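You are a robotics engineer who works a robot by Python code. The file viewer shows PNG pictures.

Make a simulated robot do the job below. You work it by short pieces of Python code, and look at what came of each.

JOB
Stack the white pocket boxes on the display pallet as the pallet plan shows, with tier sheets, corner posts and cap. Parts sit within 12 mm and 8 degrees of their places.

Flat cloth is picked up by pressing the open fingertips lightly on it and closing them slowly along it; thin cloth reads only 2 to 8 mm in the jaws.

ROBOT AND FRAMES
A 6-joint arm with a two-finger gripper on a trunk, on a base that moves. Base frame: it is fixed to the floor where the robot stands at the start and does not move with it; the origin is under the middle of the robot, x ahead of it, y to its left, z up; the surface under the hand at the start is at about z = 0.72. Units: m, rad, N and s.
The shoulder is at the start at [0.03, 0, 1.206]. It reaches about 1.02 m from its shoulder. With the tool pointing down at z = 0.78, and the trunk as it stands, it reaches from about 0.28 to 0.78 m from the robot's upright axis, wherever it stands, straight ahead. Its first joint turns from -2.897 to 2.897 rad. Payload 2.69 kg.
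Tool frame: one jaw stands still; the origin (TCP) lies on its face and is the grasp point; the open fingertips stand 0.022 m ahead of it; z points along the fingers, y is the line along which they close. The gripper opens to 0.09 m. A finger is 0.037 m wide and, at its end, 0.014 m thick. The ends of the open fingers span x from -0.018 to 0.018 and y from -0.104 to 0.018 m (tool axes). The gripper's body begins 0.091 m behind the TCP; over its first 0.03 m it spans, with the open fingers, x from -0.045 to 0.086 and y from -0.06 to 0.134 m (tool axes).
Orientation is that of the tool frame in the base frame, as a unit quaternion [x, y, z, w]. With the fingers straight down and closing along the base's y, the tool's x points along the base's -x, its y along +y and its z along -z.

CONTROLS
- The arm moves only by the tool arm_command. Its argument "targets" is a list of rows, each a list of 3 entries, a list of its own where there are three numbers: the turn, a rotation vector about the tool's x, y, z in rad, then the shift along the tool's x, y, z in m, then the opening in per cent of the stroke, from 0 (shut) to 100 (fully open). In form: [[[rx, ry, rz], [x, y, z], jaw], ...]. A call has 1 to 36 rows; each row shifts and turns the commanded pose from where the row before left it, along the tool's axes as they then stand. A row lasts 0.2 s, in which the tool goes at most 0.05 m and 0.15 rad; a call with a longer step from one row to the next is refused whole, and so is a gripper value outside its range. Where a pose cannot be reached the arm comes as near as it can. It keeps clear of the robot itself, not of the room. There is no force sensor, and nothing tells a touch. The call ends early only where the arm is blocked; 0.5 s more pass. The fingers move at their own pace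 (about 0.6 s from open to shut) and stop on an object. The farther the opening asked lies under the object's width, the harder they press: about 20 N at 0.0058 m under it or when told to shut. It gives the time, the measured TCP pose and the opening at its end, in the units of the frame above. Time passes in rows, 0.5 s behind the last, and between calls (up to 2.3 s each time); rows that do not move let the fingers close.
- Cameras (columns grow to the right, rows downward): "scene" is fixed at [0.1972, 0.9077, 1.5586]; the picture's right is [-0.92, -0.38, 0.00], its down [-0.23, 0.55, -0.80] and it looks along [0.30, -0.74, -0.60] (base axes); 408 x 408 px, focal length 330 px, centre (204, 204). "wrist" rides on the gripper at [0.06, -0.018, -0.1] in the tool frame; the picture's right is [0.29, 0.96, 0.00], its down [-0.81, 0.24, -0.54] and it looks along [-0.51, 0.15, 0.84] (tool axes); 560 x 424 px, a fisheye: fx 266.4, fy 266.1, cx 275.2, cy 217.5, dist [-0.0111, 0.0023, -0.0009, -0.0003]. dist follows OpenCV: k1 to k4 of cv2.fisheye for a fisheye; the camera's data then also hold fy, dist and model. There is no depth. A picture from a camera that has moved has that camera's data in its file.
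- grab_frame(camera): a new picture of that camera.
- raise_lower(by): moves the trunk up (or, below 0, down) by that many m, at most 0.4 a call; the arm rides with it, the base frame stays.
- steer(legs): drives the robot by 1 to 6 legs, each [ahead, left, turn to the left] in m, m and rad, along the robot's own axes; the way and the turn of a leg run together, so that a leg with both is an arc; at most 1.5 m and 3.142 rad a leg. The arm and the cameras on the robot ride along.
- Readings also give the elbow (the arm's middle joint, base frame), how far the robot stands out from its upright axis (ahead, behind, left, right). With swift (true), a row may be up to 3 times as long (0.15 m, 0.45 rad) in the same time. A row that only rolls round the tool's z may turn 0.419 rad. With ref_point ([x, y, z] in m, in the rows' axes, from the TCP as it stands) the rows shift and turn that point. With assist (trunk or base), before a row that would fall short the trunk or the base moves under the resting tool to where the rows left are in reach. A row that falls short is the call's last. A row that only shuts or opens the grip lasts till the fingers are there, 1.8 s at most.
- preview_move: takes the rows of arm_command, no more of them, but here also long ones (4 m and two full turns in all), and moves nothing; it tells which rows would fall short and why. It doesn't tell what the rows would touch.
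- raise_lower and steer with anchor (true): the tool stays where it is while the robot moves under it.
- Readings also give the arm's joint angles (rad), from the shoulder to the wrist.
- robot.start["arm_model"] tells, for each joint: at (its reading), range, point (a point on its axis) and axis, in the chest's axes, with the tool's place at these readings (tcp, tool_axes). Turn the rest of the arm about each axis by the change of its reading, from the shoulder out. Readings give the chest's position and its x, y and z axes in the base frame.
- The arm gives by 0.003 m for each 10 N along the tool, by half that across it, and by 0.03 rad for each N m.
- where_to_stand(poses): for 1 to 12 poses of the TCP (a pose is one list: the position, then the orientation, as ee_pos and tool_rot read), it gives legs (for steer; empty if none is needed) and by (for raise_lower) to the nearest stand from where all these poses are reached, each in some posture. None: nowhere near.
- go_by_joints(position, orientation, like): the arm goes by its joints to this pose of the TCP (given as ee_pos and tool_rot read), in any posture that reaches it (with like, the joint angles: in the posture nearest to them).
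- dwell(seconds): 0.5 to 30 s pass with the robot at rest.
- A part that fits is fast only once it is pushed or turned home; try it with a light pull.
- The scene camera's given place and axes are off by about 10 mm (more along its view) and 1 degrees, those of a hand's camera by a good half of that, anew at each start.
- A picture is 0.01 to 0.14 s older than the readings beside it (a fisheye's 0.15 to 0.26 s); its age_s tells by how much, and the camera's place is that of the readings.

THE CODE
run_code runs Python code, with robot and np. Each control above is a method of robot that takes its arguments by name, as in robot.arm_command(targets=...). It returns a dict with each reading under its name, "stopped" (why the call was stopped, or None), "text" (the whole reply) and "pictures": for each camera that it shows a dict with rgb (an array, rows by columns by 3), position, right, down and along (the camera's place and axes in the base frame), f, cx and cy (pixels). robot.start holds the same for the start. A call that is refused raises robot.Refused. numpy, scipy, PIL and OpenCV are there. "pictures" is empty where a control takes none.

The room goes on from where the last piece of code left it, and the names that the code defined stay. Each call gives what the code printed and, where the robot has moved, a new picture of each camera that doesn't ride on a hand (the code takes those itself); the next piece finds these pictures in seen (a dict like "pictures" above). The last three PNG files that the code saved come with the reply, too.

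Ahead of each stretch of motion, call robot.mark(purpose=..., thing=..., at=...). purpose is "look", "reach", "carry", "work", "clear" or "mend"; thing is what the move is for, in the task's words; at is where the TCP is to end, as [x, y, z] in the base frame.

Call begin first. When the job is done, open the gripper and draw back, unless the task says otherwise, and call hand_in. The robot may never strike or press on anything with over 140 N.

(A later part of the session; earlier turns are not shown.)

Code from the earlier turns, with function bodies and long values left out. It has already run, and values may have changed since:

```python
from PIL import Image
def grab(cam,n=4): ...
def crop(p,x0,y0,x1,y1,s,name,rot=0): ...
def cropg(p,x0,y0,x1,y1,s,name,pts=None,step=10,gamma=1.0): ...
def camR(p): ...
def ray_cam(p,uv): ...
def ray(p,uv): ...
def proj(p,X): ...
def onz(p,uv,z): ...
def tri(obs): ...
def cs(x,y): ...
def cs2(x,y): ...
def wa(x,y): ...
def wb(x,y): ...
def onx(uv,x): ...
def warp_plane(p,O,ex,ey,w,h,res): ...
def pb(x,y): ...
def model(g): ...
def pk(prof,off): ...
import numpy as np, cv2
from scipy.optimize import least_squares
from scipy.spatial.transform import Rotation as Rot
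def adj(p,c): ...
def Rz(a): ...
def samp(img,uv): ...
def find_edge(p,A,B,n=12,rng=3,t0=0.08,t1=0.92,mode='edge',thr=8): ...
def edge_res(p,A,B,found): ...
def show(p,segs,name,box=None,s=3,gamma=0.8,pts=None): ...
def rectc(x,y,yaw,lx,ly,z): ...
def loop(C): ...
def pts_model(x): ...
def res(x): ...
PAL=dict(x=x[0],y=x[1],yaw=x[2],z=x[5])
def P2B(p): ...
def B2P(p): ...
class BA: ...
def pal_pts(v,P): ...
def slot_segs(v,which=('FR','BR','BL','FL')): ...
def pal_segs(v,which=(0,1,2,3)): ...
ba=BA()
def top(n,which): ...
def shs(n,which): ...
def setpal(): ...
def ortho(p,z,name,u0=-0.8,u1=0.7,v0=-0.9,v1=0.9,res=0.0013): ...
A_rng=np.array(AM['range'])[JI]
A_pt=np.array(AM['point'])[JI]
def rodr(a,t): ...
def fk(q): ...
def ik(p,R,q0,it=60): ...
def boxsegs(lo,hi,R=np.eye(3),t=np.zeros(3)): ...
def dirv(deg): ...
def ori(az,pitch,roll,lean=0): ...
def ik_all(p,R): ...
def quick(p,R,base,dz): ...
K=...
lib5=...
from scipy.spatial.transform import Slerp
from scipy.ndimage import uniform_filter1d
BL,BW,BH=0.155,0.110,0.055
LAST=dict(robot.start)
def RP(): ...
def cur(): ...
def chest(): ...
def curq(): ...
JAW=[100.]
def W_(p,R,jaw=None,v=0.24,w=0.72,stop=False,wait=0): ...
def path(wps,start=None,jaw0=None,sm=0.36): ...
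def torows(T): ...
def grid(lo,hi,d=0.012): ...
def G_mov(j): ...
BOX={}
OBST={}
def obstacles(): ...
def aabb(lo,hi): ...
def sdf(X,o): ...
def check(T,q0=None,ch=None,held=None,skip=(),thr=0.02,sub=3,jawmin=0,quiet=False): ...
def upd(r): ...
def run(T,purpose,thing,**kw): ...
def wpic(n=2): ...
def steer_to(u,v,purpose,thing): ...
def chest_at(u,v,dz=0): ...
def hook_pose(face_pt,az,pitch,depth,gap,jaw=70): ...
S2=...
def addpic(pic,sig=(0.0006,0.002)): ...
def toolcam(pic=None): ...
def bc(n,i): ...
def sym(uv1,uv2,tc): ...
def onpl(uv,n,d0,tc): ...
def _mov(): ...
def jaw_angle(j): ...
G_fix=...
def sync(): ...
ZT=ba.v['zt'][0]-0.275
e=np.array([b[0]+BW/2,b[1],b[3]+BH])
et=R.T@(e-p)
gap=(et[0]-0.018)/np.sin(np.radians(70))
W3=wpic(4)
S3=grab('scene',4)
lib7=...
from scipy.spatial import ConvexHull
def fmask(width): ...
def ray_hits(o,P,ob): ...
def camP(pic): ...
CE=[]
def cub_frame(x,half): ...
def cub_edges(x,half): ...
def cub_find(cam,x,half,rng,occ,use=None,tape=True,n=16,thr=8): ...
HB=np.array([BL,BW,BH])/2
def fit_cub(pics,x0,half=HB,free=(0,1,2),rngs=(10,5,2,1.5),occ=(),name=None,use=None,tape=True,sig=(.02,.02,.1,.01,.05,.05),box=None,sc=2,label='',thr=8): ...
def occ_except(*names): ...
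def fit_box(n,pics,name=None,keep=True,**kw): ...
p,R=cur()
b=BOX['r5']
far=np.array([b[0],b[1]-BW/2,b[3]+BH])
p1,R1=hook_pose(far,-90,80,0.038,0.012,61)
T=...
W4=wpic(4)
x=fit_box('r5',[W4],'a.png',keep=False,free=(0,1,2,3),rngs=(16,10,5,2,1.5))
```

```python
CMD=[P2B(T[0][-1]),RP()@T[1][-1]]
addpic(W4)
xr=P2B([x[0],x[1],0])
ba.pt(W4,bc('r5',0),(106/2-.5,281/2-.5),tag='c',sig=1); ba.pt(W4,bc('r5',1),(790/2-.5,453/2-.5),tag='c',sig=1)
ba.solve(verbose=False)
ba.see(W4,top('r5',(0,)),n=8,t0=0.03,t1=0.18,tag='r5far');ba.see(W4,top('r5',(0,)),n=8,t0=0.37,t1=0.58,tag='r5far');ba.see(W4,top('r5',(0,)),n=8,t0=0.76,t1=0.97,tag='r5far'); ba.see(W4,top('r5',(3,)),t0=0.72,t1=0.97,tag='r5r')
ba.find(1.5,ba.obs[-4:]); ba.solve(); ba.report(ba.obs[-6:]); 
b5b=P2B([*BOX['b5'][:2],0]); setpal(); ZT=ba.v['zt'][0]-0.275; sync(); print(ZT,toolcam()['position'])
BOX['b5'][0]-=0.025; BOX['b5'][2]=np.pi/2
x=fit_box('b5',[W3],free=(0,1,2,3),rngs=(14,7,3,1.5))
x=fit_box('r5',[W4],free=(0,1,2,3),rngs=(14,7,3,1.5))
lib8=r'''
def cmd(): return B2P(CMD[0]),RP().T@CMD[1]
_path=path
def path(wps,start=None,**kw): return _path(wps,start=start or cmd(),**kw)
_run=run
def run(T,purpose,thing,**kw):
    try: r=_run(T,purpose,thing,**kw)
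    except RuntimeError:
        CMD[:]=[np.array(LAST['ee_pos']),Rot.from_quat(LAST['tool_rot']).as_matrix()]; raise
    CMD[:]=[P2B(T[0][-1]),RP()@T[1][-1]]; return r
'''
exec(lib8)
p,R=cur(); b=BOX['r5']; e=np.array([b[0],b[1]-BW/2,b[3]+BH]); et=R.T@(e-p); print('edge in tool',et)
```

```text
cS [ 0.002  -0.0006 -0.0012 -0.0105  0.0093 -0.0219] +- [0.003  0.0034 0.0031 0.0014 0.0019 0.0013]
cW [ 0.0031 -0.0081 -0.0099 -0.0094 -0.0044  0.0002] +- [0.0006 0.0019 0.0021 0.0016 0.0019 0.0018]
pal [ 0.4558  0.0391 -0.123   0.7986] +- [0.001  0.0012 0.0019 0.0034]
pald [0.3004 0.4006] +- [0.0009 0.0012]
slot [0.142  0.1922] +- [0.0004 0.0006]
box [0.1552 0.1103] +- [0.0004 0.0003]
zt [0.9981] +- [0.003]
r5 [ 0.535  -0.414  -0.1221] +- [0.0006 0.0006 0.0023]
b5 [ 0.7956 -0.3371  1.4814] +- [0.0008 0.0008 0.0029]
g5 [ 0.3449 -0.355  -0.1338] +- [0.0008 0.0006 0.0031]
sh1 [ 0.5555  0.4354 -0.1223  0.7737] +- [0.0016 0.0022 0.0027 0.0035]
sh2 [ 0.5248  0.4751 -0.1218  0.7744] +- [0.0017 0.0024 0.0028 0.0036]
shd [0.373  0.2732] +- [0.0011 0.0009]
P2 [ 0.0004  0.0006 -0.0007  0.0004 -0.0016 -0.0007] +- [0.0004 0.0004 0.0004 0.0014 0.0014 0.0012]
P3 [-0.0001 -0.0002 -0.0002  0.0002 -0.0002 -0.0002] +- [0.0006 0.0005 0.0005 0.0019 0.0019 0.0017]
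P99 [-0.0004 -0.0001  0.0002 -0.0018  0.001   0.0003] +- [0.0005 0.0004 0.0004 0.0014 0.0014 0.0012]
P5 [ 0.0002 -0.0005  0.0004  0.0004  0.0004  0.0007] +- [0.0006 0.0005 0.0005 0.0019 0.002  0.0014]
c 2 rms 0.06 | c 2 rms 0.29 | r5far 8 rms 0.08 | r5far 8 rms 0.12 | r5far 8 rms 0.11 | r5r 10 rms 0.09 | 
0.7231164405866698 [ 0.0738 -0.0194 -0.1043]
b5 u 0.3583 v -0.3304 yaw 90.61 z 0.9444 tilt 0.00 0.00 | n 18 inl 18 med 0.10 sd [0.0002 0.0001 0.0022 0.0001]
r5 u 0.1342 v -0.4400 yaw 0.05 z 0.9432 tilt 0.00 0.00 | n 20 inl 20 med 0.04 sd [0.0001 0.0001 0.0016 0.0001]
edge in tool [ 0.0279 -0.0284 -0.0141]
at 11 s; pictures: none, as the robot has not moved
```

```python
pc,Rc=cmd(); gap=(et[0]-0.014)/np.sin(np.radians(80)); print(gap)
T=path([W_(pc+[0,gap-0.003,0],Rc,v=0.08),W_(pc+[0,gap+0.031,0.001],Rc,v=0.05)])
check(T,skip=('r5',))
run(T,'work','top red pocket box')
W5=wpic(4)
BOX['r5'][1]+=0.031
x=fit_box('r5',[W5],'a.png',free=(0,1,2,3),rngs=(14,7,3,1.5))
p,R=cur(); print('edge in tool',[R.T@(np.array([x[0],x[1],x[3]+BH])+Rz(x[2])@[s,-BW/2,0]-p) for s in (-0.03,0.03)])
```

```text
0.01415739965154469
rows 6 unreachable rows [] limit margins [2.19 1.26 0.9  2.61 1.32 1.72] max dq/row [0.01 0.01 0.02 0.   0.01 0.02] q end [ 0.61  0.75  1.66 -0.25  0.66  1.28]
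  near: fix-r4 19mm@2, mov-r4 19mm@2
at [ 0.1626 -0.4819  0.9904] err mm [-1.6  0.2  3.5] rot err deg [ 0.17 -0.17  0.39] width 0.0546 t 12.8
r5 u 0.1349 v -0.4095 yaw 0.53 z 0.9426 tilt 0.00 0.00 | n 18 inl 18 med 0.06 sd [0.0001 0.0002 0.0019 0.0001]
edge in tool [array([ 0.016 , -0.0571, -0.0102]), array([ 0.0162,  0.0029, -0.0101])]
at 13 s; pictures: scene, a.png
```

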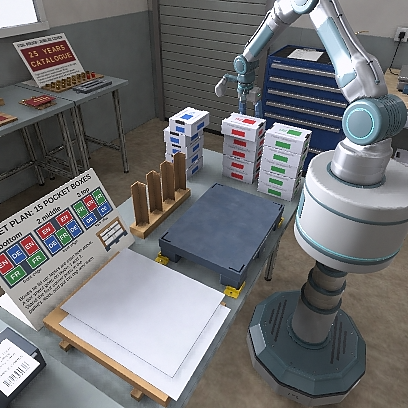

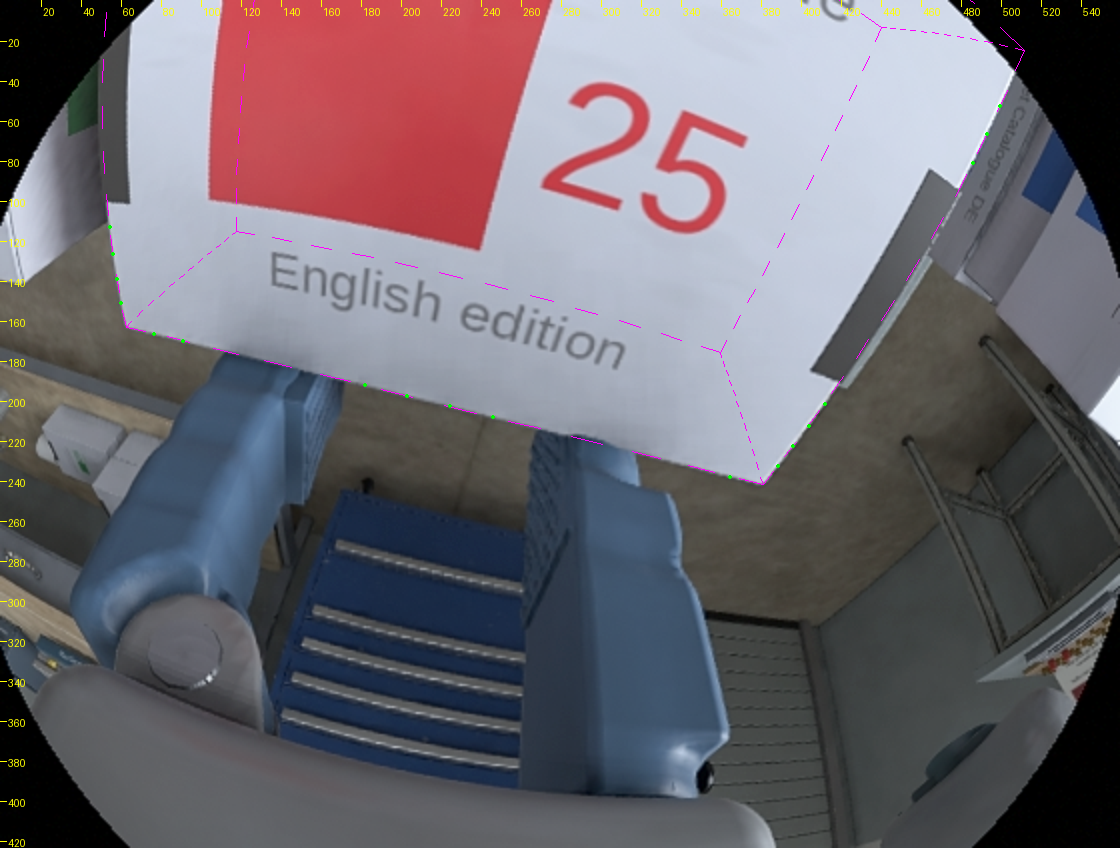

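```python
def cmd(): return B2P(LAST['ee_pos']),RP().T@CMD[1]
def near_face(b,az):
    """middle of the top edge that faces an approach with heading az, the exact heading, and the box's length along it"""
    k=np.round((np.radians(az)-b[2])/(np.pi/2)); a=b[2]+k*np.pi/2; ln=BL if k%2==0 else BW
    return np.array([b[0],b[1],b[3]+BH])-dirv(np.degrees(a))*ln/2,np.degrees(a),ln
def to_prepinch(n,az,back=0.040):
    e,a,ln=near_face(BOX[n],az); pc,Rc=cmd(); d=dirv(a)
    return [W_(pc+d*0.006+[0,0,0.012],Rc,v=0.1),W_(pc+[0,0,0.055],Rc,v=0.2),
            W_(e-d*0.02+[0,0,0.075],ori(a,35,50),72),W_(e-d*(back+0.012)+[0,0,0.03],ori(a,8,82),80),W_(e-d*back+[0,0,0.005],ori(a,0,90),80)]
T=path(to_prepinch('r5',-90)); q,bad,mg,w=check(T); print(robot.preview_move(targets=torows(T))['text'])
```

```text
rows 19 unreachable rows [8, 9, 10, 11, 12, 13, 14, 15, 16, 17, 18] limit margins [2.25 0.98 0.53 1.46 0.4  0.  ] max dq/row [0.07 0.08 0.09 0.21 0.11 0.35] q end [-0.06  1.08  1.85 -1.4   1.61  3.  ]
  near: mov-r5 -1mm@0, fix-r5 -0mm@0
would fall short: row 10, 11, 12, 13, 14, 15, 16, 17, 18, 19 (row 10: joint 6 at its end (1 is at the shoulder); short by 0.017 m and 0.14 rad; another posture of the arm reaches the last pose; with assist the robot looks for a place from which the rows are in reach)
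at 13 s; pictures: scene
```

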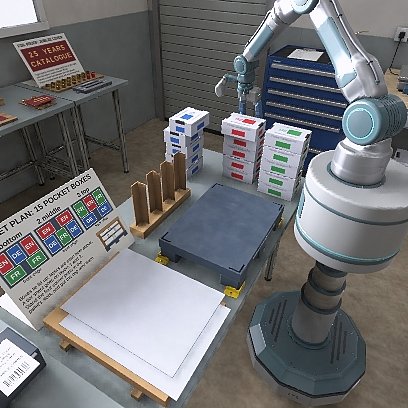

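```python
lib9=r'''
def W_(p,R,jaw=None,v=0.24,w=0.72,stop=False,wait=0,br=None): return dict(p=np.array(p,float),R=R,jaw=jaw,v=v,w=w,stop=stop,wait=wait,br=br)
def sols(p,R,ch=None):
    cp,cR=ch or chest(); pc=cR.T@(p-cp); Rc=cR.T@R; out=[]
    w=pc-0.238*Rc[:,2]-A_pt[1]
    if np.linalg.norm(w)>0.783: return out
    j1=-np.arctan2(w[1],w[0]); rng=A_rng.copy(); A_rng[3]=A_rng[5]=[-20,20]; A_rng[4]=[-3,3]
    try:
        for q0 in ([j1,0.6,1.5,0.3,0.8,0.2],[j1,0.6,1.5,1.3,-0.8,2]):
            q,e=ik(pc,Rc,q0,80)
            if e<1e-4: break
    finally: A_rng[:]=rng
    if e>1e-4: return out
    for qq in (q,q*[1,1,1,1,-1,1]+[0,0,0,np.pi,0,np.pi]):
        qq=qq.copy(); qq[[3,5]]=(qq[[3,5]]+np.pi)%(2*np.pi)-np.pi
        if (qq>A_rng[:,0]).all() and (qq<A_rng[:,1]).all():
            q2,e=ik(pc,Rc,qq); out.append(q2)
    return out
def path(wps,start=None,jaw0=None,sm=0.36,q0=None,ch=None):
    p0,R0=start or cmd(); j0=JAW[0] if jaw0 is None else jaw0; dt=0.02; cp,cR=ch or chest()
    q=curq() if q0 is None else q0; q,_=ik(cR.T@(p0-cp),cR.T@R0,q)
    P=[p0];Q=[Rot.from_matrix(R0).as_quat()];J=[j0]
    for w in wps:
        j1=j0 if w['jaw'] is None else w['jaw']
        if w['br'] is None:
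            rv=Rot.from_matrix(R0.T@w['R']).as_rotvec()
            n=max(1,int(np.ceil(max(np.linalg.norm(w['p']-p0)/w['v'],np.linalg.norm(rv)/w['w'],abs(j1-j0)/130)/dt)))
            s=np.arange(1,n+1)/n; PP=p0+s[:,None]*(w['p']-p0); RR=Rot.from_matrix(R0)*Rot.from_rotvec(s[:,None]*rv)
            for i in list(range(0,n,4))+[n-1]: q,_=ik(cR.T@(PP[i]-cp),cR.T@RR[i].as_matrix(),q,10)
        else:
            c=[x for x in sols(w['p'],w['R'],(cp,cR)) if w['br']==0 or x[4]*w['br']>0]
            q1=min(c,key=lambda x:np.abs(x-q).max()); m=60; ss=np.linspace(0,1,m+1)
            F=[fk(q+t*(q1-q)) for t in ss]; pp=np.array([cR@f[0]+cp for f in F]); rr=Rot.from_matrix([cR@f[1] for f in F])
            if w.get('line',True):   # joints give the turn, the TCP keeps to the straight line
                pp=p0+ss[:,None]*(w['p']-p0)
                Rs=[];qq=q.copy()
                for t,pt in zip(ss,pp):
                    qq[3:]=(q+t*(q1-q))[3:]; tg=cR.T@(pt-cp)
                    for it in range(8):
                        f=fk(qq); Jm=np.cross(f[3][:3],f[0]-f[2][:3]).T; qq[:3]+=np.linalg.solve(Jm.T@Jm+1e-5*np.eye(3),Jm.T@(tg-f[0]))
                    Rs.append(cR@fk(qq)[1])
                rr=Rot.from_matrix(Rs)
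            tt=np.r_[0,np.cumsum(np.maximum(np.maximum(np.linalg.norm(np.diff(pp,axis=0),axis=1)/w['v'],(rr[:-1].inv()*rr[1:]).magnitude()/w['w']),np.abs(q1-q).max()/m/1.1))]
            n=int(np.ceil(tt[-1]/dt)); s=np.arange(1,n+1)/n; ti=np.minimum(s*tt[-1],tt[-1])
            PP=np.stack([np.interp(ti,tt,pp[:,k]) for k in range(3)],1); RR=Slerp(tt,rr)(ti); q=q1
        P+=list(PP); Q+=list(RR.as_quat()); J+=list(j0+s*(j1-j0))
        k=int(((sm if w['stop'] else 0)+w['wait'])/dt); P+=[P[-1]]*k;Q+=[Q[-1]]*k;J+=[J[-1]]*k
        p0,R0,j0=w['p'],w['R'],j1
    P[-1]=p0; Q[-1]=Rot.from_matrix(R0).as_quat()
    P=np.array(P);Q=np.array(Q);J=np.array(J)
    for i in range(1,len(Q)):
        if Q[i]@Q[i-1]<0: Q[i]*=-1
    k=int(sm/dt)|1; X=np.c_[P,Q,J]; X=np.r_[[X[0]]*(k//2),X,[X[-1]]*(k//2)]; X=uniform_filter1d(X,k,axis=0,mode='nearest')
    n=int(np.ceil((len(X)-1)*dt/0.2)); t=np.linspace(0,len(X)-1,n+1)
    X=np.stack([np.interp(t,np.arange(len(X)),X[:,c]) for c in range(8)],1)
    return X[:,:3],Rot.from_quat(X[:,3:7]).as_matrix(),np.clip(X[:,7],0,100)
def ik(p,R,q0,it=60):
    q=np.array(q0,float)
    for k in range(it):
        pp,RR,P,Ax=fk(q); e=np.r_[p-pp,0.25*Rot.from_matrix(R@RR.T).as_rotvec()]
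        if np.linalg.norm(e)<2e-5: break
        J=np.r_[np.cross(Ax,pp-P).T,0.25*Ax.T]
        lam=1e-5 if abs(q[4])>0.12 else 2e-3
        dq=J.T@np.linalg.solve(J@J.T+lam*np.eye(6),e); m=np.abs(dq).max()
        q=np.clip(q+dq*min(1,0.3/m),A_rng[:,0],A_rng[:,1])
        if abs(q[4])<0.12 and k>=5 and it<=60 and np.linalg.norm(e)<0.003: break
    return q,np.linalg.norm(e)
def prev(T):
    rows=torows(T)
    if len(rows)<=36: return robot.preview_move(targets=rows)['text']
    k=int(np.ceil(len(rows)/36)); idx=sorted(set(list(range(0,len(rows),k))+[len(rows)]))
    return robot.preview_move(targets=torows([a[idx] for a in T]))['text']
def trace(T,q0=None,ch=None):
    cp,cR=ch or chest(); q=curq() if q0 is None else q0
    for i,(p,R,j) in enumerate(zip(*T)):
        if i:
            rv=Rot.from_matrix(T[1][i-1].T@R).as_rotvec()
            for s in (0.33,0.67,1): q,e=ik(cR.T@(T[0][i-1]+s*(p-T[0][i-1])-cp),cR.T@T[1][i-1]@Rot.from_rotvec(s*rv).as_matrix(),q)
        print(i,np.round(p,3),'az %.0f pitch %.0f'%(np.degrees(np.arctan2(R[1,2],R[0,2])),np.degrees(-np.arcsin(R[2,2]))),np.round(q,2),round(j))
'''
exec(lib9)
e,a,ln=near_face(BOX['r5'],-90); pc,Rc=cmd(); d=dirv(a)
wps=[W_(pc+d*0.006+[0,0,0.012],Rc,v=0.1),W_(pc+[0,0,0.06],Rc,v=0.2),W_(e-d*0.05+[0,0,0.06],ori(a,8,90),80,br=-1),W_(e-d*0.04+[0,0,0.005],ori(a,0,90),80,v=0.12)]
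T=path(wps); q,bad,mg,w=check(T); print(prev(T)); trace(T)
chA=chest_at(-0.41,0.09)
for k,(p,R) in K.items(): print(k,[np.round(s,2) for s in sols(np.array(p),R,chA)],[np.round(s,2) for s in sols(np.array(p),R@Rz(np.pi),chA)])
```

```text
rows 22 unreachable rows [8, 9] limit margins [2.21 0.98 0.26 1.09 0.4  1.63] max dq/row [0.1  0.08 0.09 0.29 0.18 0.14] q end [-0.06  1.08  1.85  1.74 -1.61  1.37]
  near: mov-r5 -9mm@10, fix-r5 -0mm@0
every row is in reach
0 [ 0.163 -0.482  0.99 ] az -90 pitch 80 [ 0.62  0.74  1.68 -0.25  0.65  1.26] 61
1 [ 0.163 -0.484  0.996] az -90 pitch 80 [ 0.62  0.74  1.66 -0.25  0.67  1.27] 61
2 [ 0.163 -0.485  1.017] az -90 pitch 80 [ 0.62  0.7   1.66 -0.24  0.71  1.25] 61
3 [ 0.162 -0.481  1.042] az -82 pitch 80 [ 0.62  0.65  1.67 -0.2   0.73  1.24] 61
4 [ 0.161 -0.473  1.051] az -55 pitch 80 [ 0.63  0.61  1.73 -0.12  0.65  1.24] 62
5 [ 0.16  -0.463  1.051] az -32 pitch 77 [ 0.65  0.57  1.81 -0.02  0.53  1.24] 63
6 [ 0.158 -0.454  1.052] az -23 pitch 72 [0.65 0.53 1.9  0.09 0.41 1.25] 65
7 [ 0.156 -0.443  1.052] az -21 pitch 68 [0.64 0.5  1.99 0.21 0.28 1.25] 66
8 [ 0.155 -0.432  1.053] az -23 pitch 63 [0.62 0.47 2.07 0.32 0.13 1.27] 67
9 [ 0.153 -0.42   1.053] az -28 pitch 58 [ 0.59  0.45  2.15  0.37 -0.02  1.36] 68
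10 [ 0.15  -0.407  1.054] az -34 pitch 53 [ 0.52  0.44  2.22  0.65 -0.19  1.22] 70
11 [ 0.148 -0.393  1.054] az -41 pitch 48 [ 0.44  0.44  2.27  0.79 -0.37  1.24] 71
12 [ 0.146 -0.379  1.055] az -48 pitch 43 [ 0.34  0.46  2.3   0.95 -0.55  1.24] 72
13 [ 0.144 -0.365  1.055] az -55 pitch 38 [ 0.24  0.5   2.3   1.1  -0.72  1.25] 73
14 [ 0.142 -0.353  1.056] az -62 pitch 32 [ 0.15  0.56  2.28  1.25 -0.89  1.25] 74
15 [ 0.14  -0.341  1.057] az -68 pitch 26 [ 0.07  0.63  2.23  1.38 -1.04  1.25] 76
16 [ 0.138 -0.33   1.057] az -74 pitch 21 [ 0.01  0.7   2.17  1.51 -1.18  1.25] 77
17 [ 0.136 -0.32   1.057] az -80 pitch 15 [-0.04  0.77  2.09  1.63 -1.31  1.25] 78
18 [ 0.135 -0.31   1.057] az -85 pitch 11 [-0.06  0.84  2.    1.73 -1.42  1.26] 79
19 [ 0.134 -0.307  1.047] az -89 pitch 7 [-0.07  0.91  1.94  1.77 -1.51  1.28] 80
20 [ 0.134 -0.31   1.027] az -89 pitch 3 [-0.07  0.99  1.9   1.76 -1.56  1.32] 80
21 [ 0.134 -0.313  1.009] az -89 pitch 1 [-0.06  1.06  1.86  1.75 -1.59  1.36] 80
22 [ 0.134 -0.314  1.003] az -89 pitch 0 [-0.06  1.08  1.85  1.74 -1.61  1.37] 80
rhook [array([ 0.89,  1.08,  1.04, -0.57,  0.73,  1.18]), array([ 0.89,  1.08,  1.04,  2.57, -0.73, -1.96])] [array([ 0.89,  1.08,  1.04, -0.57,  0.73, -1.96]), array([ 0.89,  1.08,  1.04,  2.57, -0.73,  1.18])]
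rhook4 [array([ 0.89,  1.17,  1.02, -0.62,  0.67,  1.24]), array([ 0.89,  1.17,  1.02,  2.52, -0.67, -1.9 ])] [array([ 0.89,  1.17,  1.02, -0.62,  0.67, -1.9 ]), array([ 0.89,  1.17,  1.02,  2.52, -0.67,  1.24])]
rpinch [array([ 0.51,  1.16,  1.62,  1.2 , -1.44,  1.24]), array([ 0.51,  1.17,  1.62, -1.94,  1.44, -1.91])] [array([ 0.51,  1.17,  1.62, -1.94,  1.44,  1.24]), array([ 0.51,  1.16,  1.62,  1.2 , -1.44, -1.91])]
lplB [array([-0.62,  1.55,  1.16, -0.87,  1.86, -1.9 ]), array([-0.62,  1.55,  1.16,  2.27, -1.86,  1.25])] [array([-0.62,  1.55,  1.16, -0.87,  1.86,  1.25]), array([-0.62,  1.55,  1.16,  2.27, -1.86, -1.9 ])]
lplF [array([-0.81,  1.46,  1.53, -0.64,  1.7 , -1.67]), array([-0.81,  1.46,  1.53,  2.5 , -1.7 ,  1.47])] [array([-0.81,  1.46,  1.53, -0.64,  1.7 ,  1.47]), array([-0.81,  1.46,  1.53,  2.5 , -1.7 , -1.67])]
push0 [array([-0.46,  1.02,  1.79, -0.65,  0.76,  2.73]), array([-0.46,  1.02,  1.79,  2.5 , -0.76, -0.42])] [array([-0.46,  1.02,  1.79, -0.65,  0.76, -0.42]), array([-0.46,  1.02,  1.79,  2.5 , -0.76,  2.73])]
push1 [array([ 0.19,  0.95,  2.07, -1.41,  0.53,  2.88]), array([ 0.19,  0.95,  2.07,  1.73, -0.53, -0.26])] [array([ 0.19,  0.95,  2.07, -1.41,  0.53, -0.26]), array([ 0.19,  0.95,  2.07,  1.73, -0.53,  2.88])]
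push2 [array([ 0.05,  0.93,  2.44, -1.88,  0.55, -2.7 ]), array([ 0.05,  0.92,  2.44,  1.26, -0.55,  0.44])] [array([ 0.05,  0.92,  2.44, -1.88,  0.55,  0.44]), array([ 0.05,  0.92,  2.44,  1.26, -0.55, -2.7 ])]
bhook [] []
bpinch [array([ 0.9 ,  1.24,  1.4 ,  2.3 ,  1.21, -1.2 ]), array([ 0.9 ,  1.24,  1.4 , -0.84, -1.21,  1.94])] [array([ 0.9 ,  1.24,  1.4 , -0.84, -1.21, -1.2 ]), array([0.9 , 1.24, 1.4 , 2.3 , 1.21, 1.94])]
ghook [array([ 1.05,  0.92,  1.48,  0.23,  0.65, -1.1 ])] [array([1.05, 0.92, 1.48, 0.23, 0.65, 2.04])]
gpinch [array([ 1.83,  1.24,  1.71,  1.44,  1.59, -1.38]), array([ 1.83,  1.24,  1.71, -1.7 , -1.59,  1.76])] [array([1.83, 1.24, 1.71, 1.44, 1.59, 1.76]), array([ 1.83,  1.24,  1.71, -1.7 , -1.59, -1.38])]
sheet [array([-1.64,  1.65,  1.85,  1.75, -1.5 ,  1.92]), array([-1.64,  1.65,  1.85, -1.39,  1.5 , -1.22])] [array([-1.64,  1.65,  1.85, -1.39,  1.5 ,  1.92]), array([-1.64,  1.65,  1.85,  1.75, -1.5 , -1.22])]
at 13 s; pictures: scene
```

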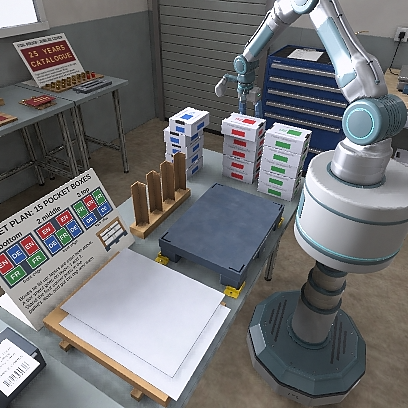

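```python
wps=[W_(pc+d*0.006+[0,0,0.012],Rc,v=0.1),W_(pc+[0,0.01,0.085],Rc,v=0.24),W_(e-d*0.055+[0,0,0.085],ori(a,8,90),80,br=-1),W_(e-d*0.04+[0,0,0.005],ori(a,0,90),80,v=0.15)]
T=path(wps); q,bad,mg,w=check(T); t=prev(T); print(t)
if t.startswith('every') and min(v[0] for k,v in w.items() if v[1]>2)>0.008:
    run(T,'reach','top red pocket box'); print(curq())
    W6=wpic(4); S6=grab('scene',4)
    show(camP(W6),cub_edges(np.r_[BOX['r5'],0,0],HB)+cub_edges(np.r_[BOX['r4'],0,0],HB),'a.png',s=2.5)
```

```text
rows 23 unreachable rows [9] limit margins [2.22 0.98 0.24 1.08 0.4  1.63] max dq/row [0.1  0.09 0.09 0.28 0.18 0.13] q end [-0.06  1.08  1.85  1.74 -1.61  1.37]
  near: mov-r5 -1mm@0, fix-r5 -0mm@0
every row is in reach
Traceback (most recent call last):
  File "code28", line 3, in <module>
    if t.startswith('every') and min(v[0] for k,v in w.items() if v[1]>2)>0.008:
                                 ~~~^^^^^^^^^^^^^^^^^^^^^^^^^^^^^^^^^^^^^
ValueError: min() iterable argument is empty
at 13 s; pictures: scene
```

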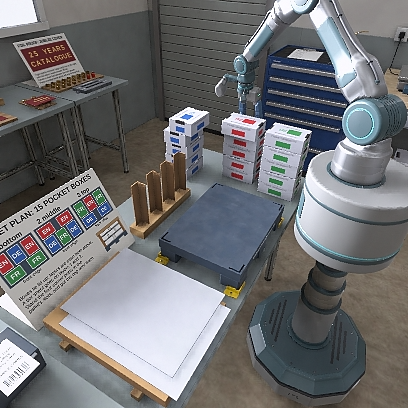

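```python
exec(lib5[lib5.index('def check('):lib5.index('def upd(')].replace('quiet=False):','quiet=False,frm=0,to=999):').replace("            _,_,JP,JA=fk(q)","            if i<frm or i>to: continue\n            _,_,JP,JA=fk(q)").replace('if e>1e-3:','if e>(1e-3 if abs(q[4])>0.12 else 5e-3):'))
q,bad,mg,w=check(T,frm=3)
if min([v[0] for v in w.values()]+[1])>0.008:
    run(T,'reach','top red pocket box'); print(curq())
    W6=wpic(4); S6=grab('scene',4)
    show(camP(W6),cub_edges(np.r_[BOX['r5'],0,0],HB)+cub_edges(np.r_[BOX['r4'],0,0],HB),'a.png',s=2.5)
```

```text
rows 23 unreachable rows [] limit margins [2.22 0.98 0.24 1.08 0.4  1.63] max dq/row [0.1  0.09 0.09 0.28 0.18 0.13] q end [-0.06  1.08  1.85  1.74 -1.61  1.37]
  near: mov-r5 12mm@12, fix-r5 19mm@22
at [ 0.1342 -0.3135  1.    ] err mm [ 0.2  1.  -3.1] rot err deg [ 0.01 -0.16 -0.13] width 0.0717 t 18.4
[-0.059  1.08   1.864  1.742 -1.604  1.382]
at 18 s; pictures: scene, a.png
```

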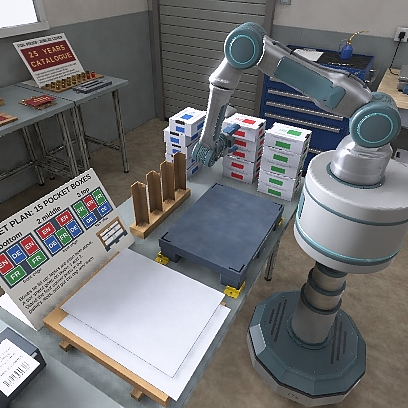

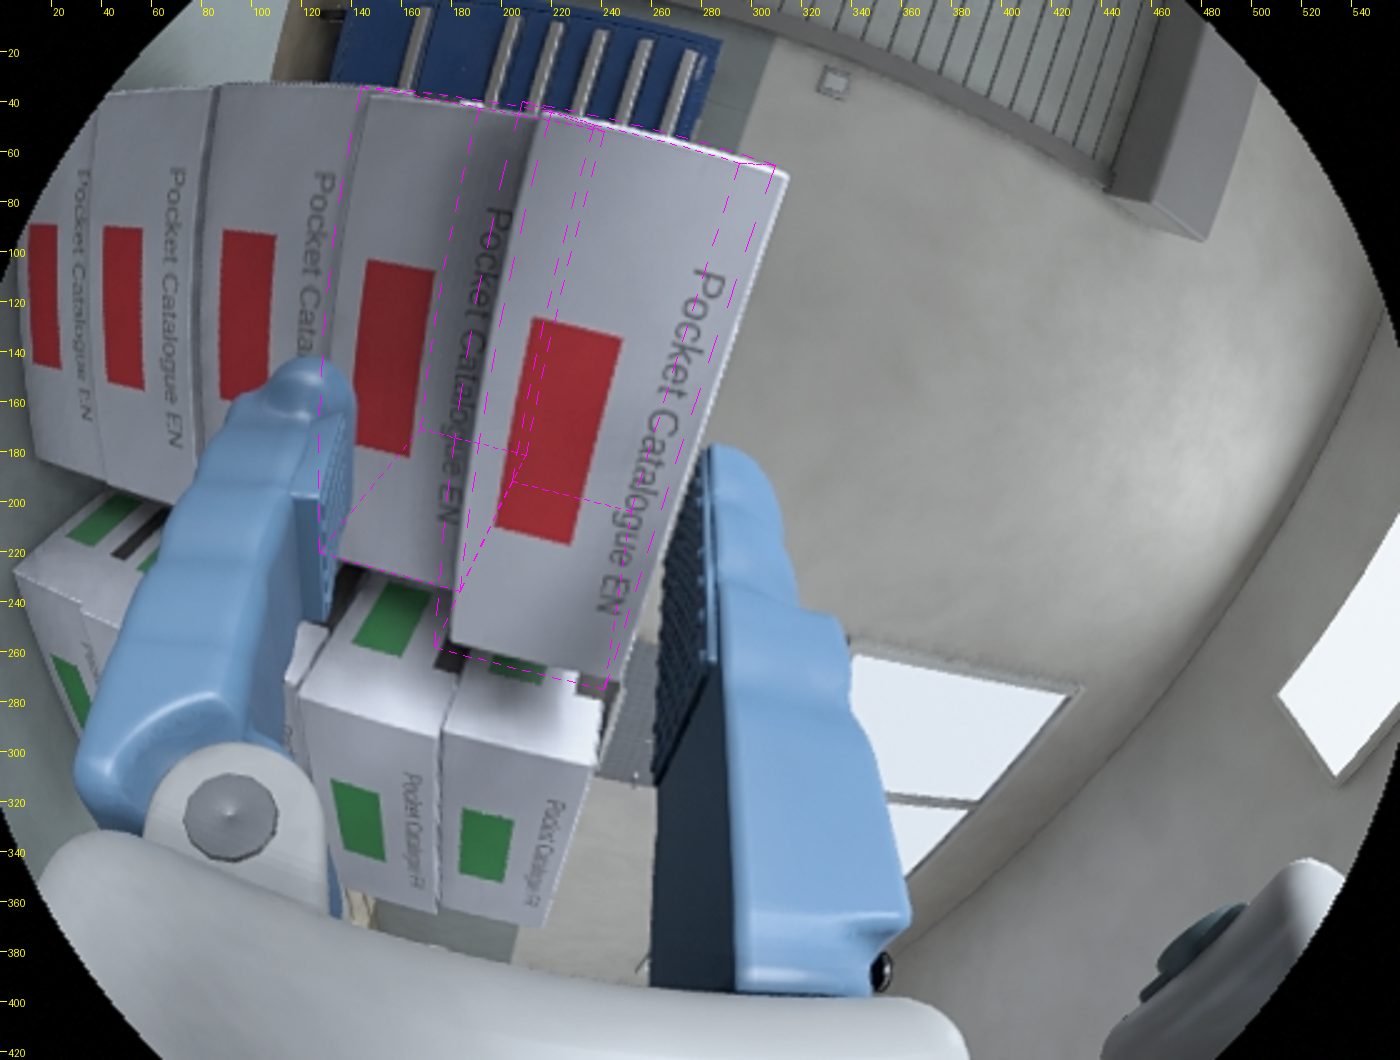

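```python
lib10=r'''
def ba_cub(pic,name,xP,lev,use=None,occ=(),sig=0.4,rng=1.5):
    """box seen in pic; edges are found about the pallet-frame pose xP, the pose in the adjustment is ba.v[name] (base frame)"""
    if name not in ba.v: ba.add(name,np.r_[P2B([xP[0],xP[1],0])[:2],xP[2]+PAL['yaw']])
    F=cub_find(camP(pic),np.r_[xP,np.zeros(6-len(xP))],HB,rng,occ,use,n=24)
    def fn(v): 
        return cub_edges(np.r_[v[name],lev(v),0,0],np.r_[v['box'],v['bh']]/2)
    ba.obs.append(dict(pic=pic,fn=fn,mode='fixed',sig=sig,found=F,tag=name))
def _find(s,rng,obs=None):
    for o in (obs or s.obs):
        if o['mode'] in('pt','fixed'): continue
        if 'fl' not in o['pic']: o['pic']['fl']=o['pic']['rgb'].astype(np.float32)
        p=s.cam(s.v,o['pic']); o['found']=[find_edge(p,A,B,o['n'],rng,o['t0'],o['t1'],o['mode']) for A,B in o['fn'](s.v)]
BA.find=_find
def lev(k): return lambda v: v['zt'][0]-(6-k)*v['bh'][0]
'''
exec(lib10)
ba.add('bh',[0.055],0.001)
x6=fit_box('r5',[W6],'a.png',keep=False,free=(0,1,2,3),rngs=(8,6,3,1.5))
x5=fit_box('r5',[W5],keep=False,free=(0,1,2,3),rngs=(3,1.5))
xg=fit_box('g5',[W6],'b.png',keep=False,free=(0,1,2,3),rngs=(5,3,1.5))
x4=fit_box('r4',[W6],'c.png',keep=False,free=(0,1,2,3),rngs=(5,3,1.5))
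```

```text
r5 u 0.1354 v -0.4129 yaw 1.81 z 0.9472 tilt 0.00 0.00 | n 44 inl 40 med 0.12 sd [0.0002 0.0003 0.0042 0.0001]
r5 u 0.1349 v -0.4095 yaw 0.53 z 0.9426 tilt 0.00 0.00 | n 18 inl 18 med 0.06 sd [0.0001 0.0002 0.0019 0.0001]
g5 u -0.0614 v -0.4106 yaw -0.04 z 0.9465 tilt 0.00 0.00 | n 54 inl 46 med 0.14 sd [0.001  0.0005 0.0032 0.0001]
r4 u 0.1317 v -0.4425 yaw -0.99 z 0.8899 tilt 0.00 0.00 | n 20 inl 18 med 0.10 sd [0.0007 0.0011 0.0144 0.0008]
at 18 s; pictures: a.png, b.png, c.png
```

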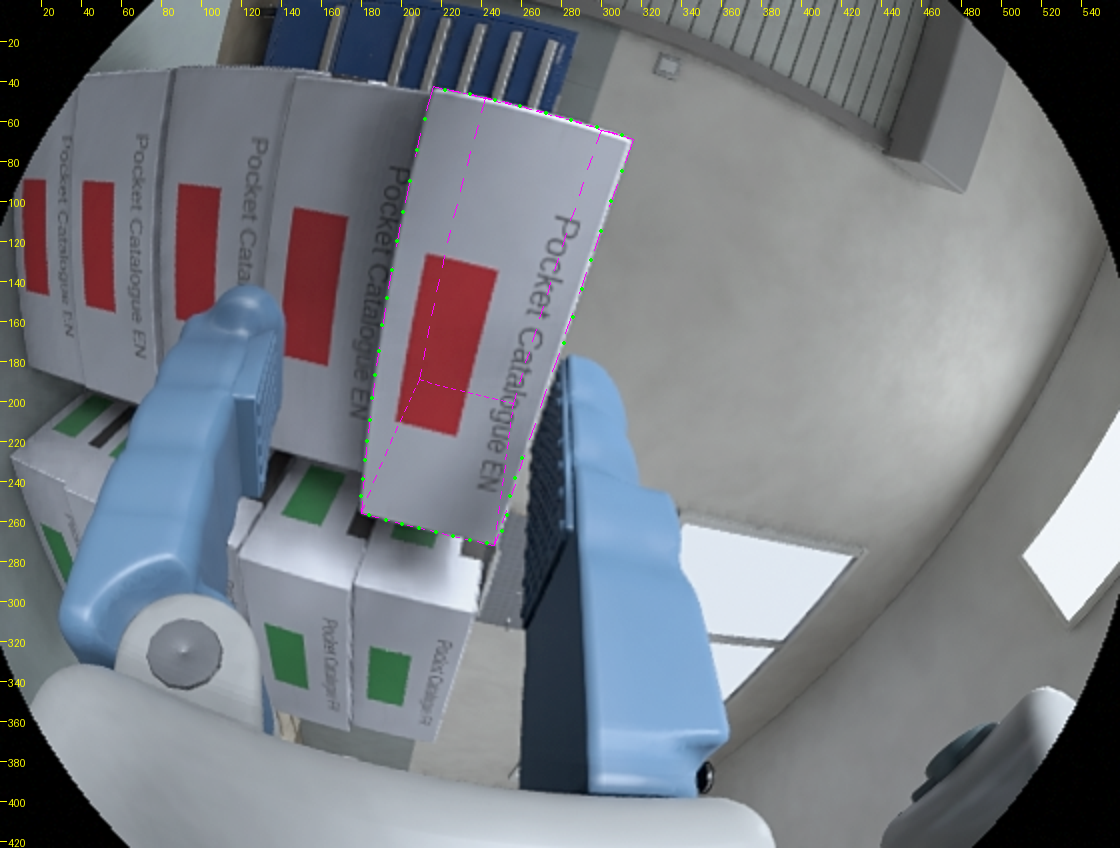

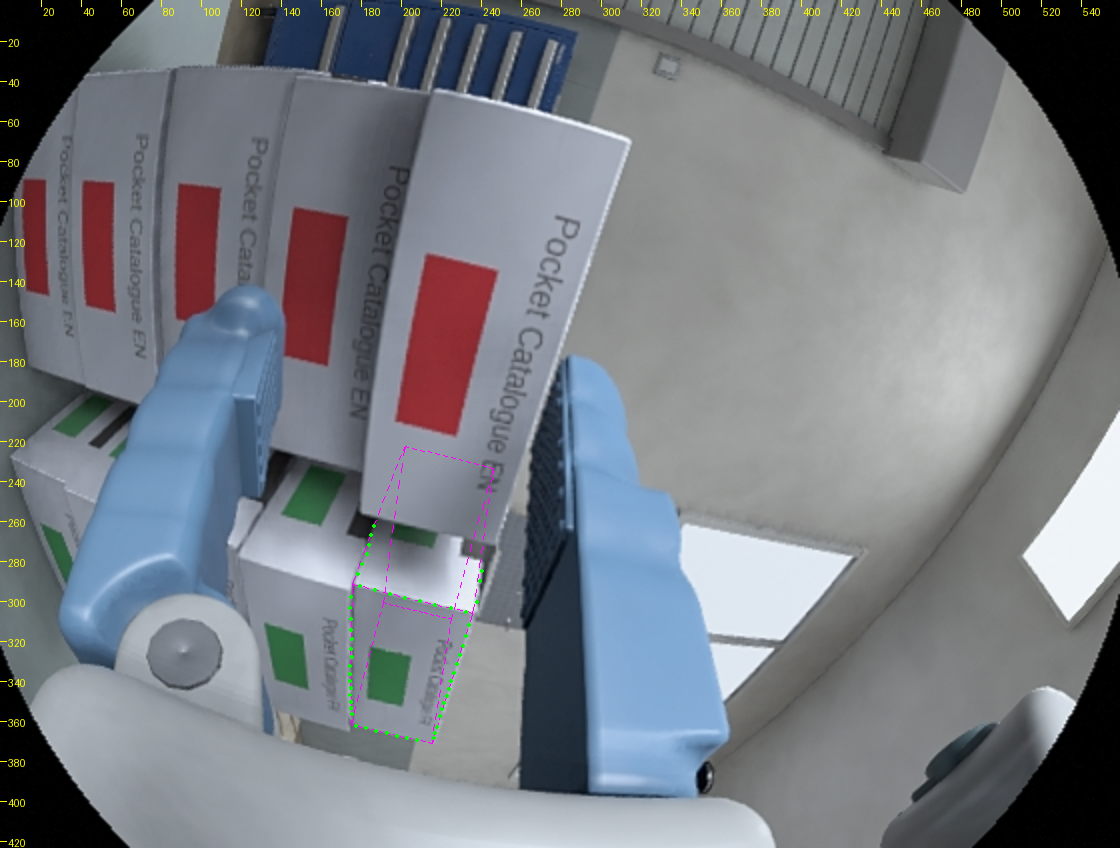

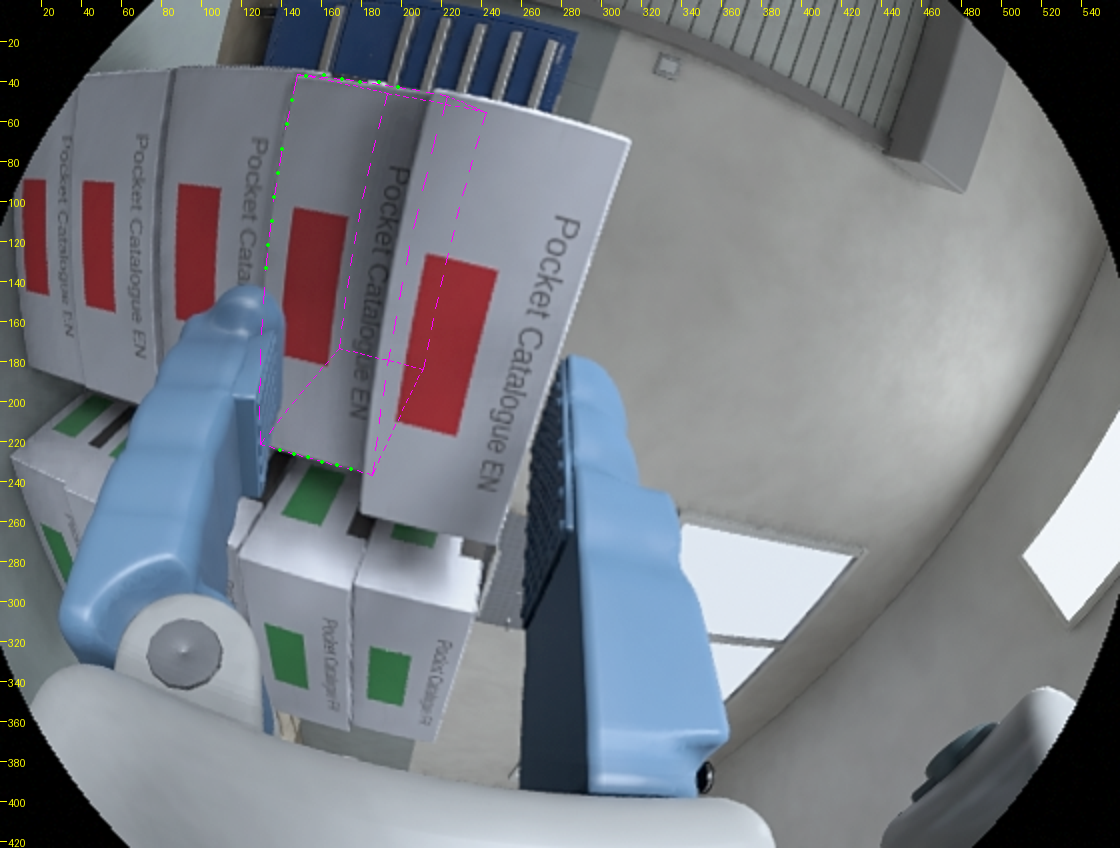

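```python
addpic(W5); addpic(W6)
ba_cub(W5,'r5b',x5,lev(5),occ=occ_except('r5')); ba_cub(W6,'r5b',x6,lev(5),occ=occ_except('r5'),use=lambda a,b,ax: not(ax==2 and a[0]>0) and not (ax==1 and a[0]>0)); ba_cub(W6,'g5',xg,lev(5),occ=occ_except('g5'))
ba.solve(); ba.report(ba.obs[-3:])
setpal(); ZT=ba.v['zt'][0]-0.275; print('ZT',ZT,'pal',PAL['z'],toolcam()['position'])
tc=toolcam()
for uv in [(284.5,264.5),(282,230),(281,200),(280.5,180),(272,200),(265,222),(262.5,260),(260.5,309.5)]: print(uv,onpl(uv,np.array([0,1.,0]),0,tc))
print('mov pad rear 55',sym((151,202),(151.5,251),tc))
```

```text
cS [ 0.0061 -0.0037 -0.0012 -0.0102  0.0073 -0.0236] +- [0.0026 0.002  0.003  0.0014 0.0017 0.0011]
cW [ 0.0032 -0.0059 -0.0133 -0.0106 -0.0035 -0.0029] +- [0.0005 0.0005 0.0007 0.0013 0.0016 0.0013]
pal [ 0.4544  0.0381 -0.1203  0.803 ] +- [0.0007 0.001  0.0015 0.001 ]
pald [0.2998 0.3997] +- [0.0007 0.001 ]
slot [0.1417 0.1918] +- [0.0003 0.0005]
box [0.1548 0.1101] +- [0.0003 0.0002]
zt [1.0023] +- [0.0007]
r5 [ 0.5347 -0.4137 -0.1189] +- [0.0004 0.0004 0.0019]
b5 [ 0.7945 -0.3364  1.4845] +- [0.0006 0.0006 0.0025]
g5 [ 0.3448 -0.3555 -0.1282] +- [0.0005 0.0005 0.002 ]
sh1 [ 0.5529  0.4338 -0.1196  0.778 ] +- [0.0013 0.0018 0.0025 0.0012]
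sh2 [ 0.5222  0.4732 -0.1192  0.7786] +- [0.0013 0.0019 0.0025 0.0013]
shd [0.3722 0.2726] +- [0.0009 0.0008]
P2 [ 0.0003  0.0002 -0.0004  0.0016 -0.0013 -0.0003] +- [0.0004 0.0004 0.0004 0.0013 0.0013 0.0012]
P3 [ 0.0003  0.0002 -0.0001 -0.      0.0005  0.0006] +- [0.0005 0.0004 0.0005 0.0018 0.0019 0.0017]
P99 [-0.0007 -0.0004  0.0003 -0.0003  0.0011  0.0009] +- [0.0004 0.0004 0.0004 0.0012 0.0013 0.0012]
P5 [-0.0001 -0.0003  0.0006  0.0002  0.0001  0.0009] +- [0.0005 0.0004 0.0004 0.0019 0.0019 0.0014]
bh [0.0551] +- [0.0002]
P6 [ 0.0002  0.0002 -0.0005 -0.0001  0.0003 -0.0012] +- [0.0005 0.0004 0.0004 0.0016 0.0019 0.0018]
P7 [-0.0001 -0.     -0.0001 -0.0023 -0.001  -0.0011] +- [0.0005 0.0005 0.0006 0.0016 0.0017 0.0016]
r5b [ 0.5395 -0.3829 -0.1078] +- [0.0005 0.0005 0.0027]
r5b 28 rms 0.11 | r5b 50 rms 0.44 | g5 72 rms 0.45 | 
ZT 0.7272675552899922 pal 0.8030147499273058 [ 0.0738 -0.0193 -0.1082]
(284.5, 264.5) [ 0.0193  0.     -0.0467]
(282, 230) [ 0.0177  0.     -0.0259]
(281, 200) [ 0.0175  0.     -0.0021]
(280.5, 180) [0.0176 0.     0.0193]
(272, 200) [0.0016 0.     0.0249]
(265, 222) [-0.0128  0.      0.0228]
(262.5, 260) [-0.0129  0.     -0.0106]
(260.5, 309.5) [-0.0111  0.     -0.0426]
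mov pad rear 55 (array([ 0.0134, -0.0526, -0.0233]), array([ 0.7,  0. , -0.8,  0. ]))
at 18 s; pictures: none, as the robot has not moved
```

```python
ZP=PAL['z']; keep={k:list(BOX[k]) for k in ('b5','r5')}; sync()
for k in keep: BOX[k][:3]=keep[k][:3]
OBST.update(table=aabb([-0.172,-0.56,0.68],[0.455,0.65,ZT]),table2=aabb([-0.2,0.646,0.68],[0.5,1.5,0.776]),pallet=aabb([-.15,-.2,.72],[.15,.2,ZP]),
 rack=aabb([0.245,-0.15,0.72],[0.305,0.165,0.757]),posts=aabb([0.255,-0.135,0.72],[0.30,0.15,0.93]),sign=aabb([0.262,0.185,0.72],[0.42,0.605,1.05]),
 cap=aabb([-0.155,0.285,0.72],[0.25,0.592,0.774]),sh1=aabb([-0.136,0.269,0.776],[0.237,0.543,0.779]),sh2=aabb([-0.171,0.305,0.774],[0.202,0.579,0.777]),printer=aabb([0.1,0.68,0.76],[0.32,0.85,0.88]))
fit_box('b5',[W3],rngs=(3,1.5)); fit_box('r5',[W5,W6],rngs=(3,1.5)); fit_box('r4',[W6],free=(0,1),rngs=(3,1.5))
def pinch(n,az,depth=0.022,dz=0.0005):
    e,a,ln=near_face(BOX[n],az); d=dirv(a); R=ori(a,0,90); g=e+d*(depth-0.022)
    return [W_(g-d*0.026+[0,0,0.004],R,80,v=0.08),W_(g+[0,0,0.003],R,78,v=0.06),W_(g+[0,0,dz],R,70,v=0.02,stop=True),W_(g+[0,0,dz],R,45,wait=0.5)],g+[0,0,dz],R,d
wps,g,Rg,d=pinch('r5',-90)
T=path(wps+[W_(g+[0,0,0.02],Rg,v=0.06)]); check(T,jawmin=62,to=8); trace(T)
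```

```text
b5 u 0.3586 v -0.3294 yaw 90.71 z 0.9473 tilt 0.00 0.00 | n 14 inl 14 med 0.07 sd [0.0001 0.0001 0.0022]
r5 u 0.1347 v -0.4077 yaw 1.25 z 0.9473 tilt 0.00 0.00 | n 61 inl 52 med 0.21 sd [0.0001 0.0001 0.0017]
r4 u 0.1335 v -0.4336 yaw 0.08 z 0.8923 tilt 0.00 0.00 | n 21 inl 16 med 0.26 sd [0.0003 0.0003]
rows 13 unreachable rows [] limit margins [2.81 0.97 0.65 1.13 0.41 1.61] max dq/row [0.02 0.02 0.02 0.03 0.01 0.01] q end [ 0.03  1.03  1.92  1.64 -1.58  1.37]
  near: fix-r5 1mm@5, mov-r5 2mm@6, mov-r4 4mm@6
0 [ 0.135 -0.313  1.   ] az -90 pitch -0 [-0.06  1.08  1.86  1.74 -1.6   1.38] 80
1 [ 0.134 -0.317  1.002] az -89 pitch -0 [-0.05  1.08  1.86  1.72 -1.6   1.38] 80
2 [ 0.133 -0.327  1.005] az -89 pitch -0 [-0.03  1.07  1.88  1.7  -1.59  1.38] 80
3 [ 0.133 -0.339  1.006] az -89 pitch 0 [-0.    1.07  1.89  1.67 -1.59  1.39] 79
4 [ 0.133 -0.349  1.005] az -89 pitch 0 [ 0.02  1.07  1.89  1.65 -1.58  1.39] 77
5 [ 0.133 -0.353  1.003] az -89 pitch 0 [ 0.03  1.07  1.89  1.64 -1.58  1.39] 72
6 [ 0.133 -0.353  1.003] az -89 pitch 0 [ 0.03  1.07  1.89  1.64 -1.58  1.39] 70
7 [ 0.133 -0.353  1.003] az -89 pitch 0 [ 0.03  1.07  1.89  1.64 -1.58  1.39] 61
8 [ 0.133 -0.353  1.003] az -89 pitch 0 [ 0.03  1.07  1.89  1.64 -1.58  1.39] 49
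9 [ 0.133 -0.353  1.003] az -89 pitch 0 [ 0.03  1.07  1.89  1.64 -1.58  1.39] 45
10 [ 0.133 -0.353  1.004] az -89 pitch 0 [ 0.03  1.07  1.89  1.64 -1.58  1.39] 45
11 [ 0.133 -0.353  1.011] az -89 pitch 0 [ 0.03  1.06  1.9   1.64 -1.58  1.39] 45
12 [ 0.133 -0.353  1.02 ] az -89 pitch 0 [ 0.03  1.03  1.91  1.64 -1.58  1.38] 45
13 [ 0.133 -0.353  1.023] az -89 pitch 0 [ 0.03  1.03  1.92  1.64 -1.58  1.37] 45
at 18 s; pictures: none, as the robot has not moved
```

```python
wps,g,Rg,d=pinch('r5',-90,0.020)
T=path(wps+[W_(g+[0,0,0.02],Rg,v=0.06)])
run(T,'reach','top red pocket box')
W7=wpic(4); S7=grab('scene',4)
x0=np.r_[BOX['r5'],0,0]; x0[3]+=0.02
x=fit_cub([W7],x0,free=(0,1,2,3,4,5),rngs=(8,5,3,1.5),name='a.png',sc=2.5)
Image.fromarray(np.hstack([S6['rgb'][95:180,190:290],S7['rgb'][95:180,190:290]])).resize((1400,595),Image.BICUBIC).save('b.png')
```

```text
at [ 0.1344 -0.3512  1.023 ] err mm [ 1.  -0.4  0.2] rot err deg [0.14 0.25 0.04] width 0.0566 t 22.1
 u 0.1350 v -0.4100 yaw 0.61 z 0.9673 tilt 0.41 -0.14 | n 36 inl 36 med 0.19 sd [0.0002 0.0002 0.0031 0.0005 0.0104 0.0013]
at 22 s; pictures: scene, a.png, b.png
```

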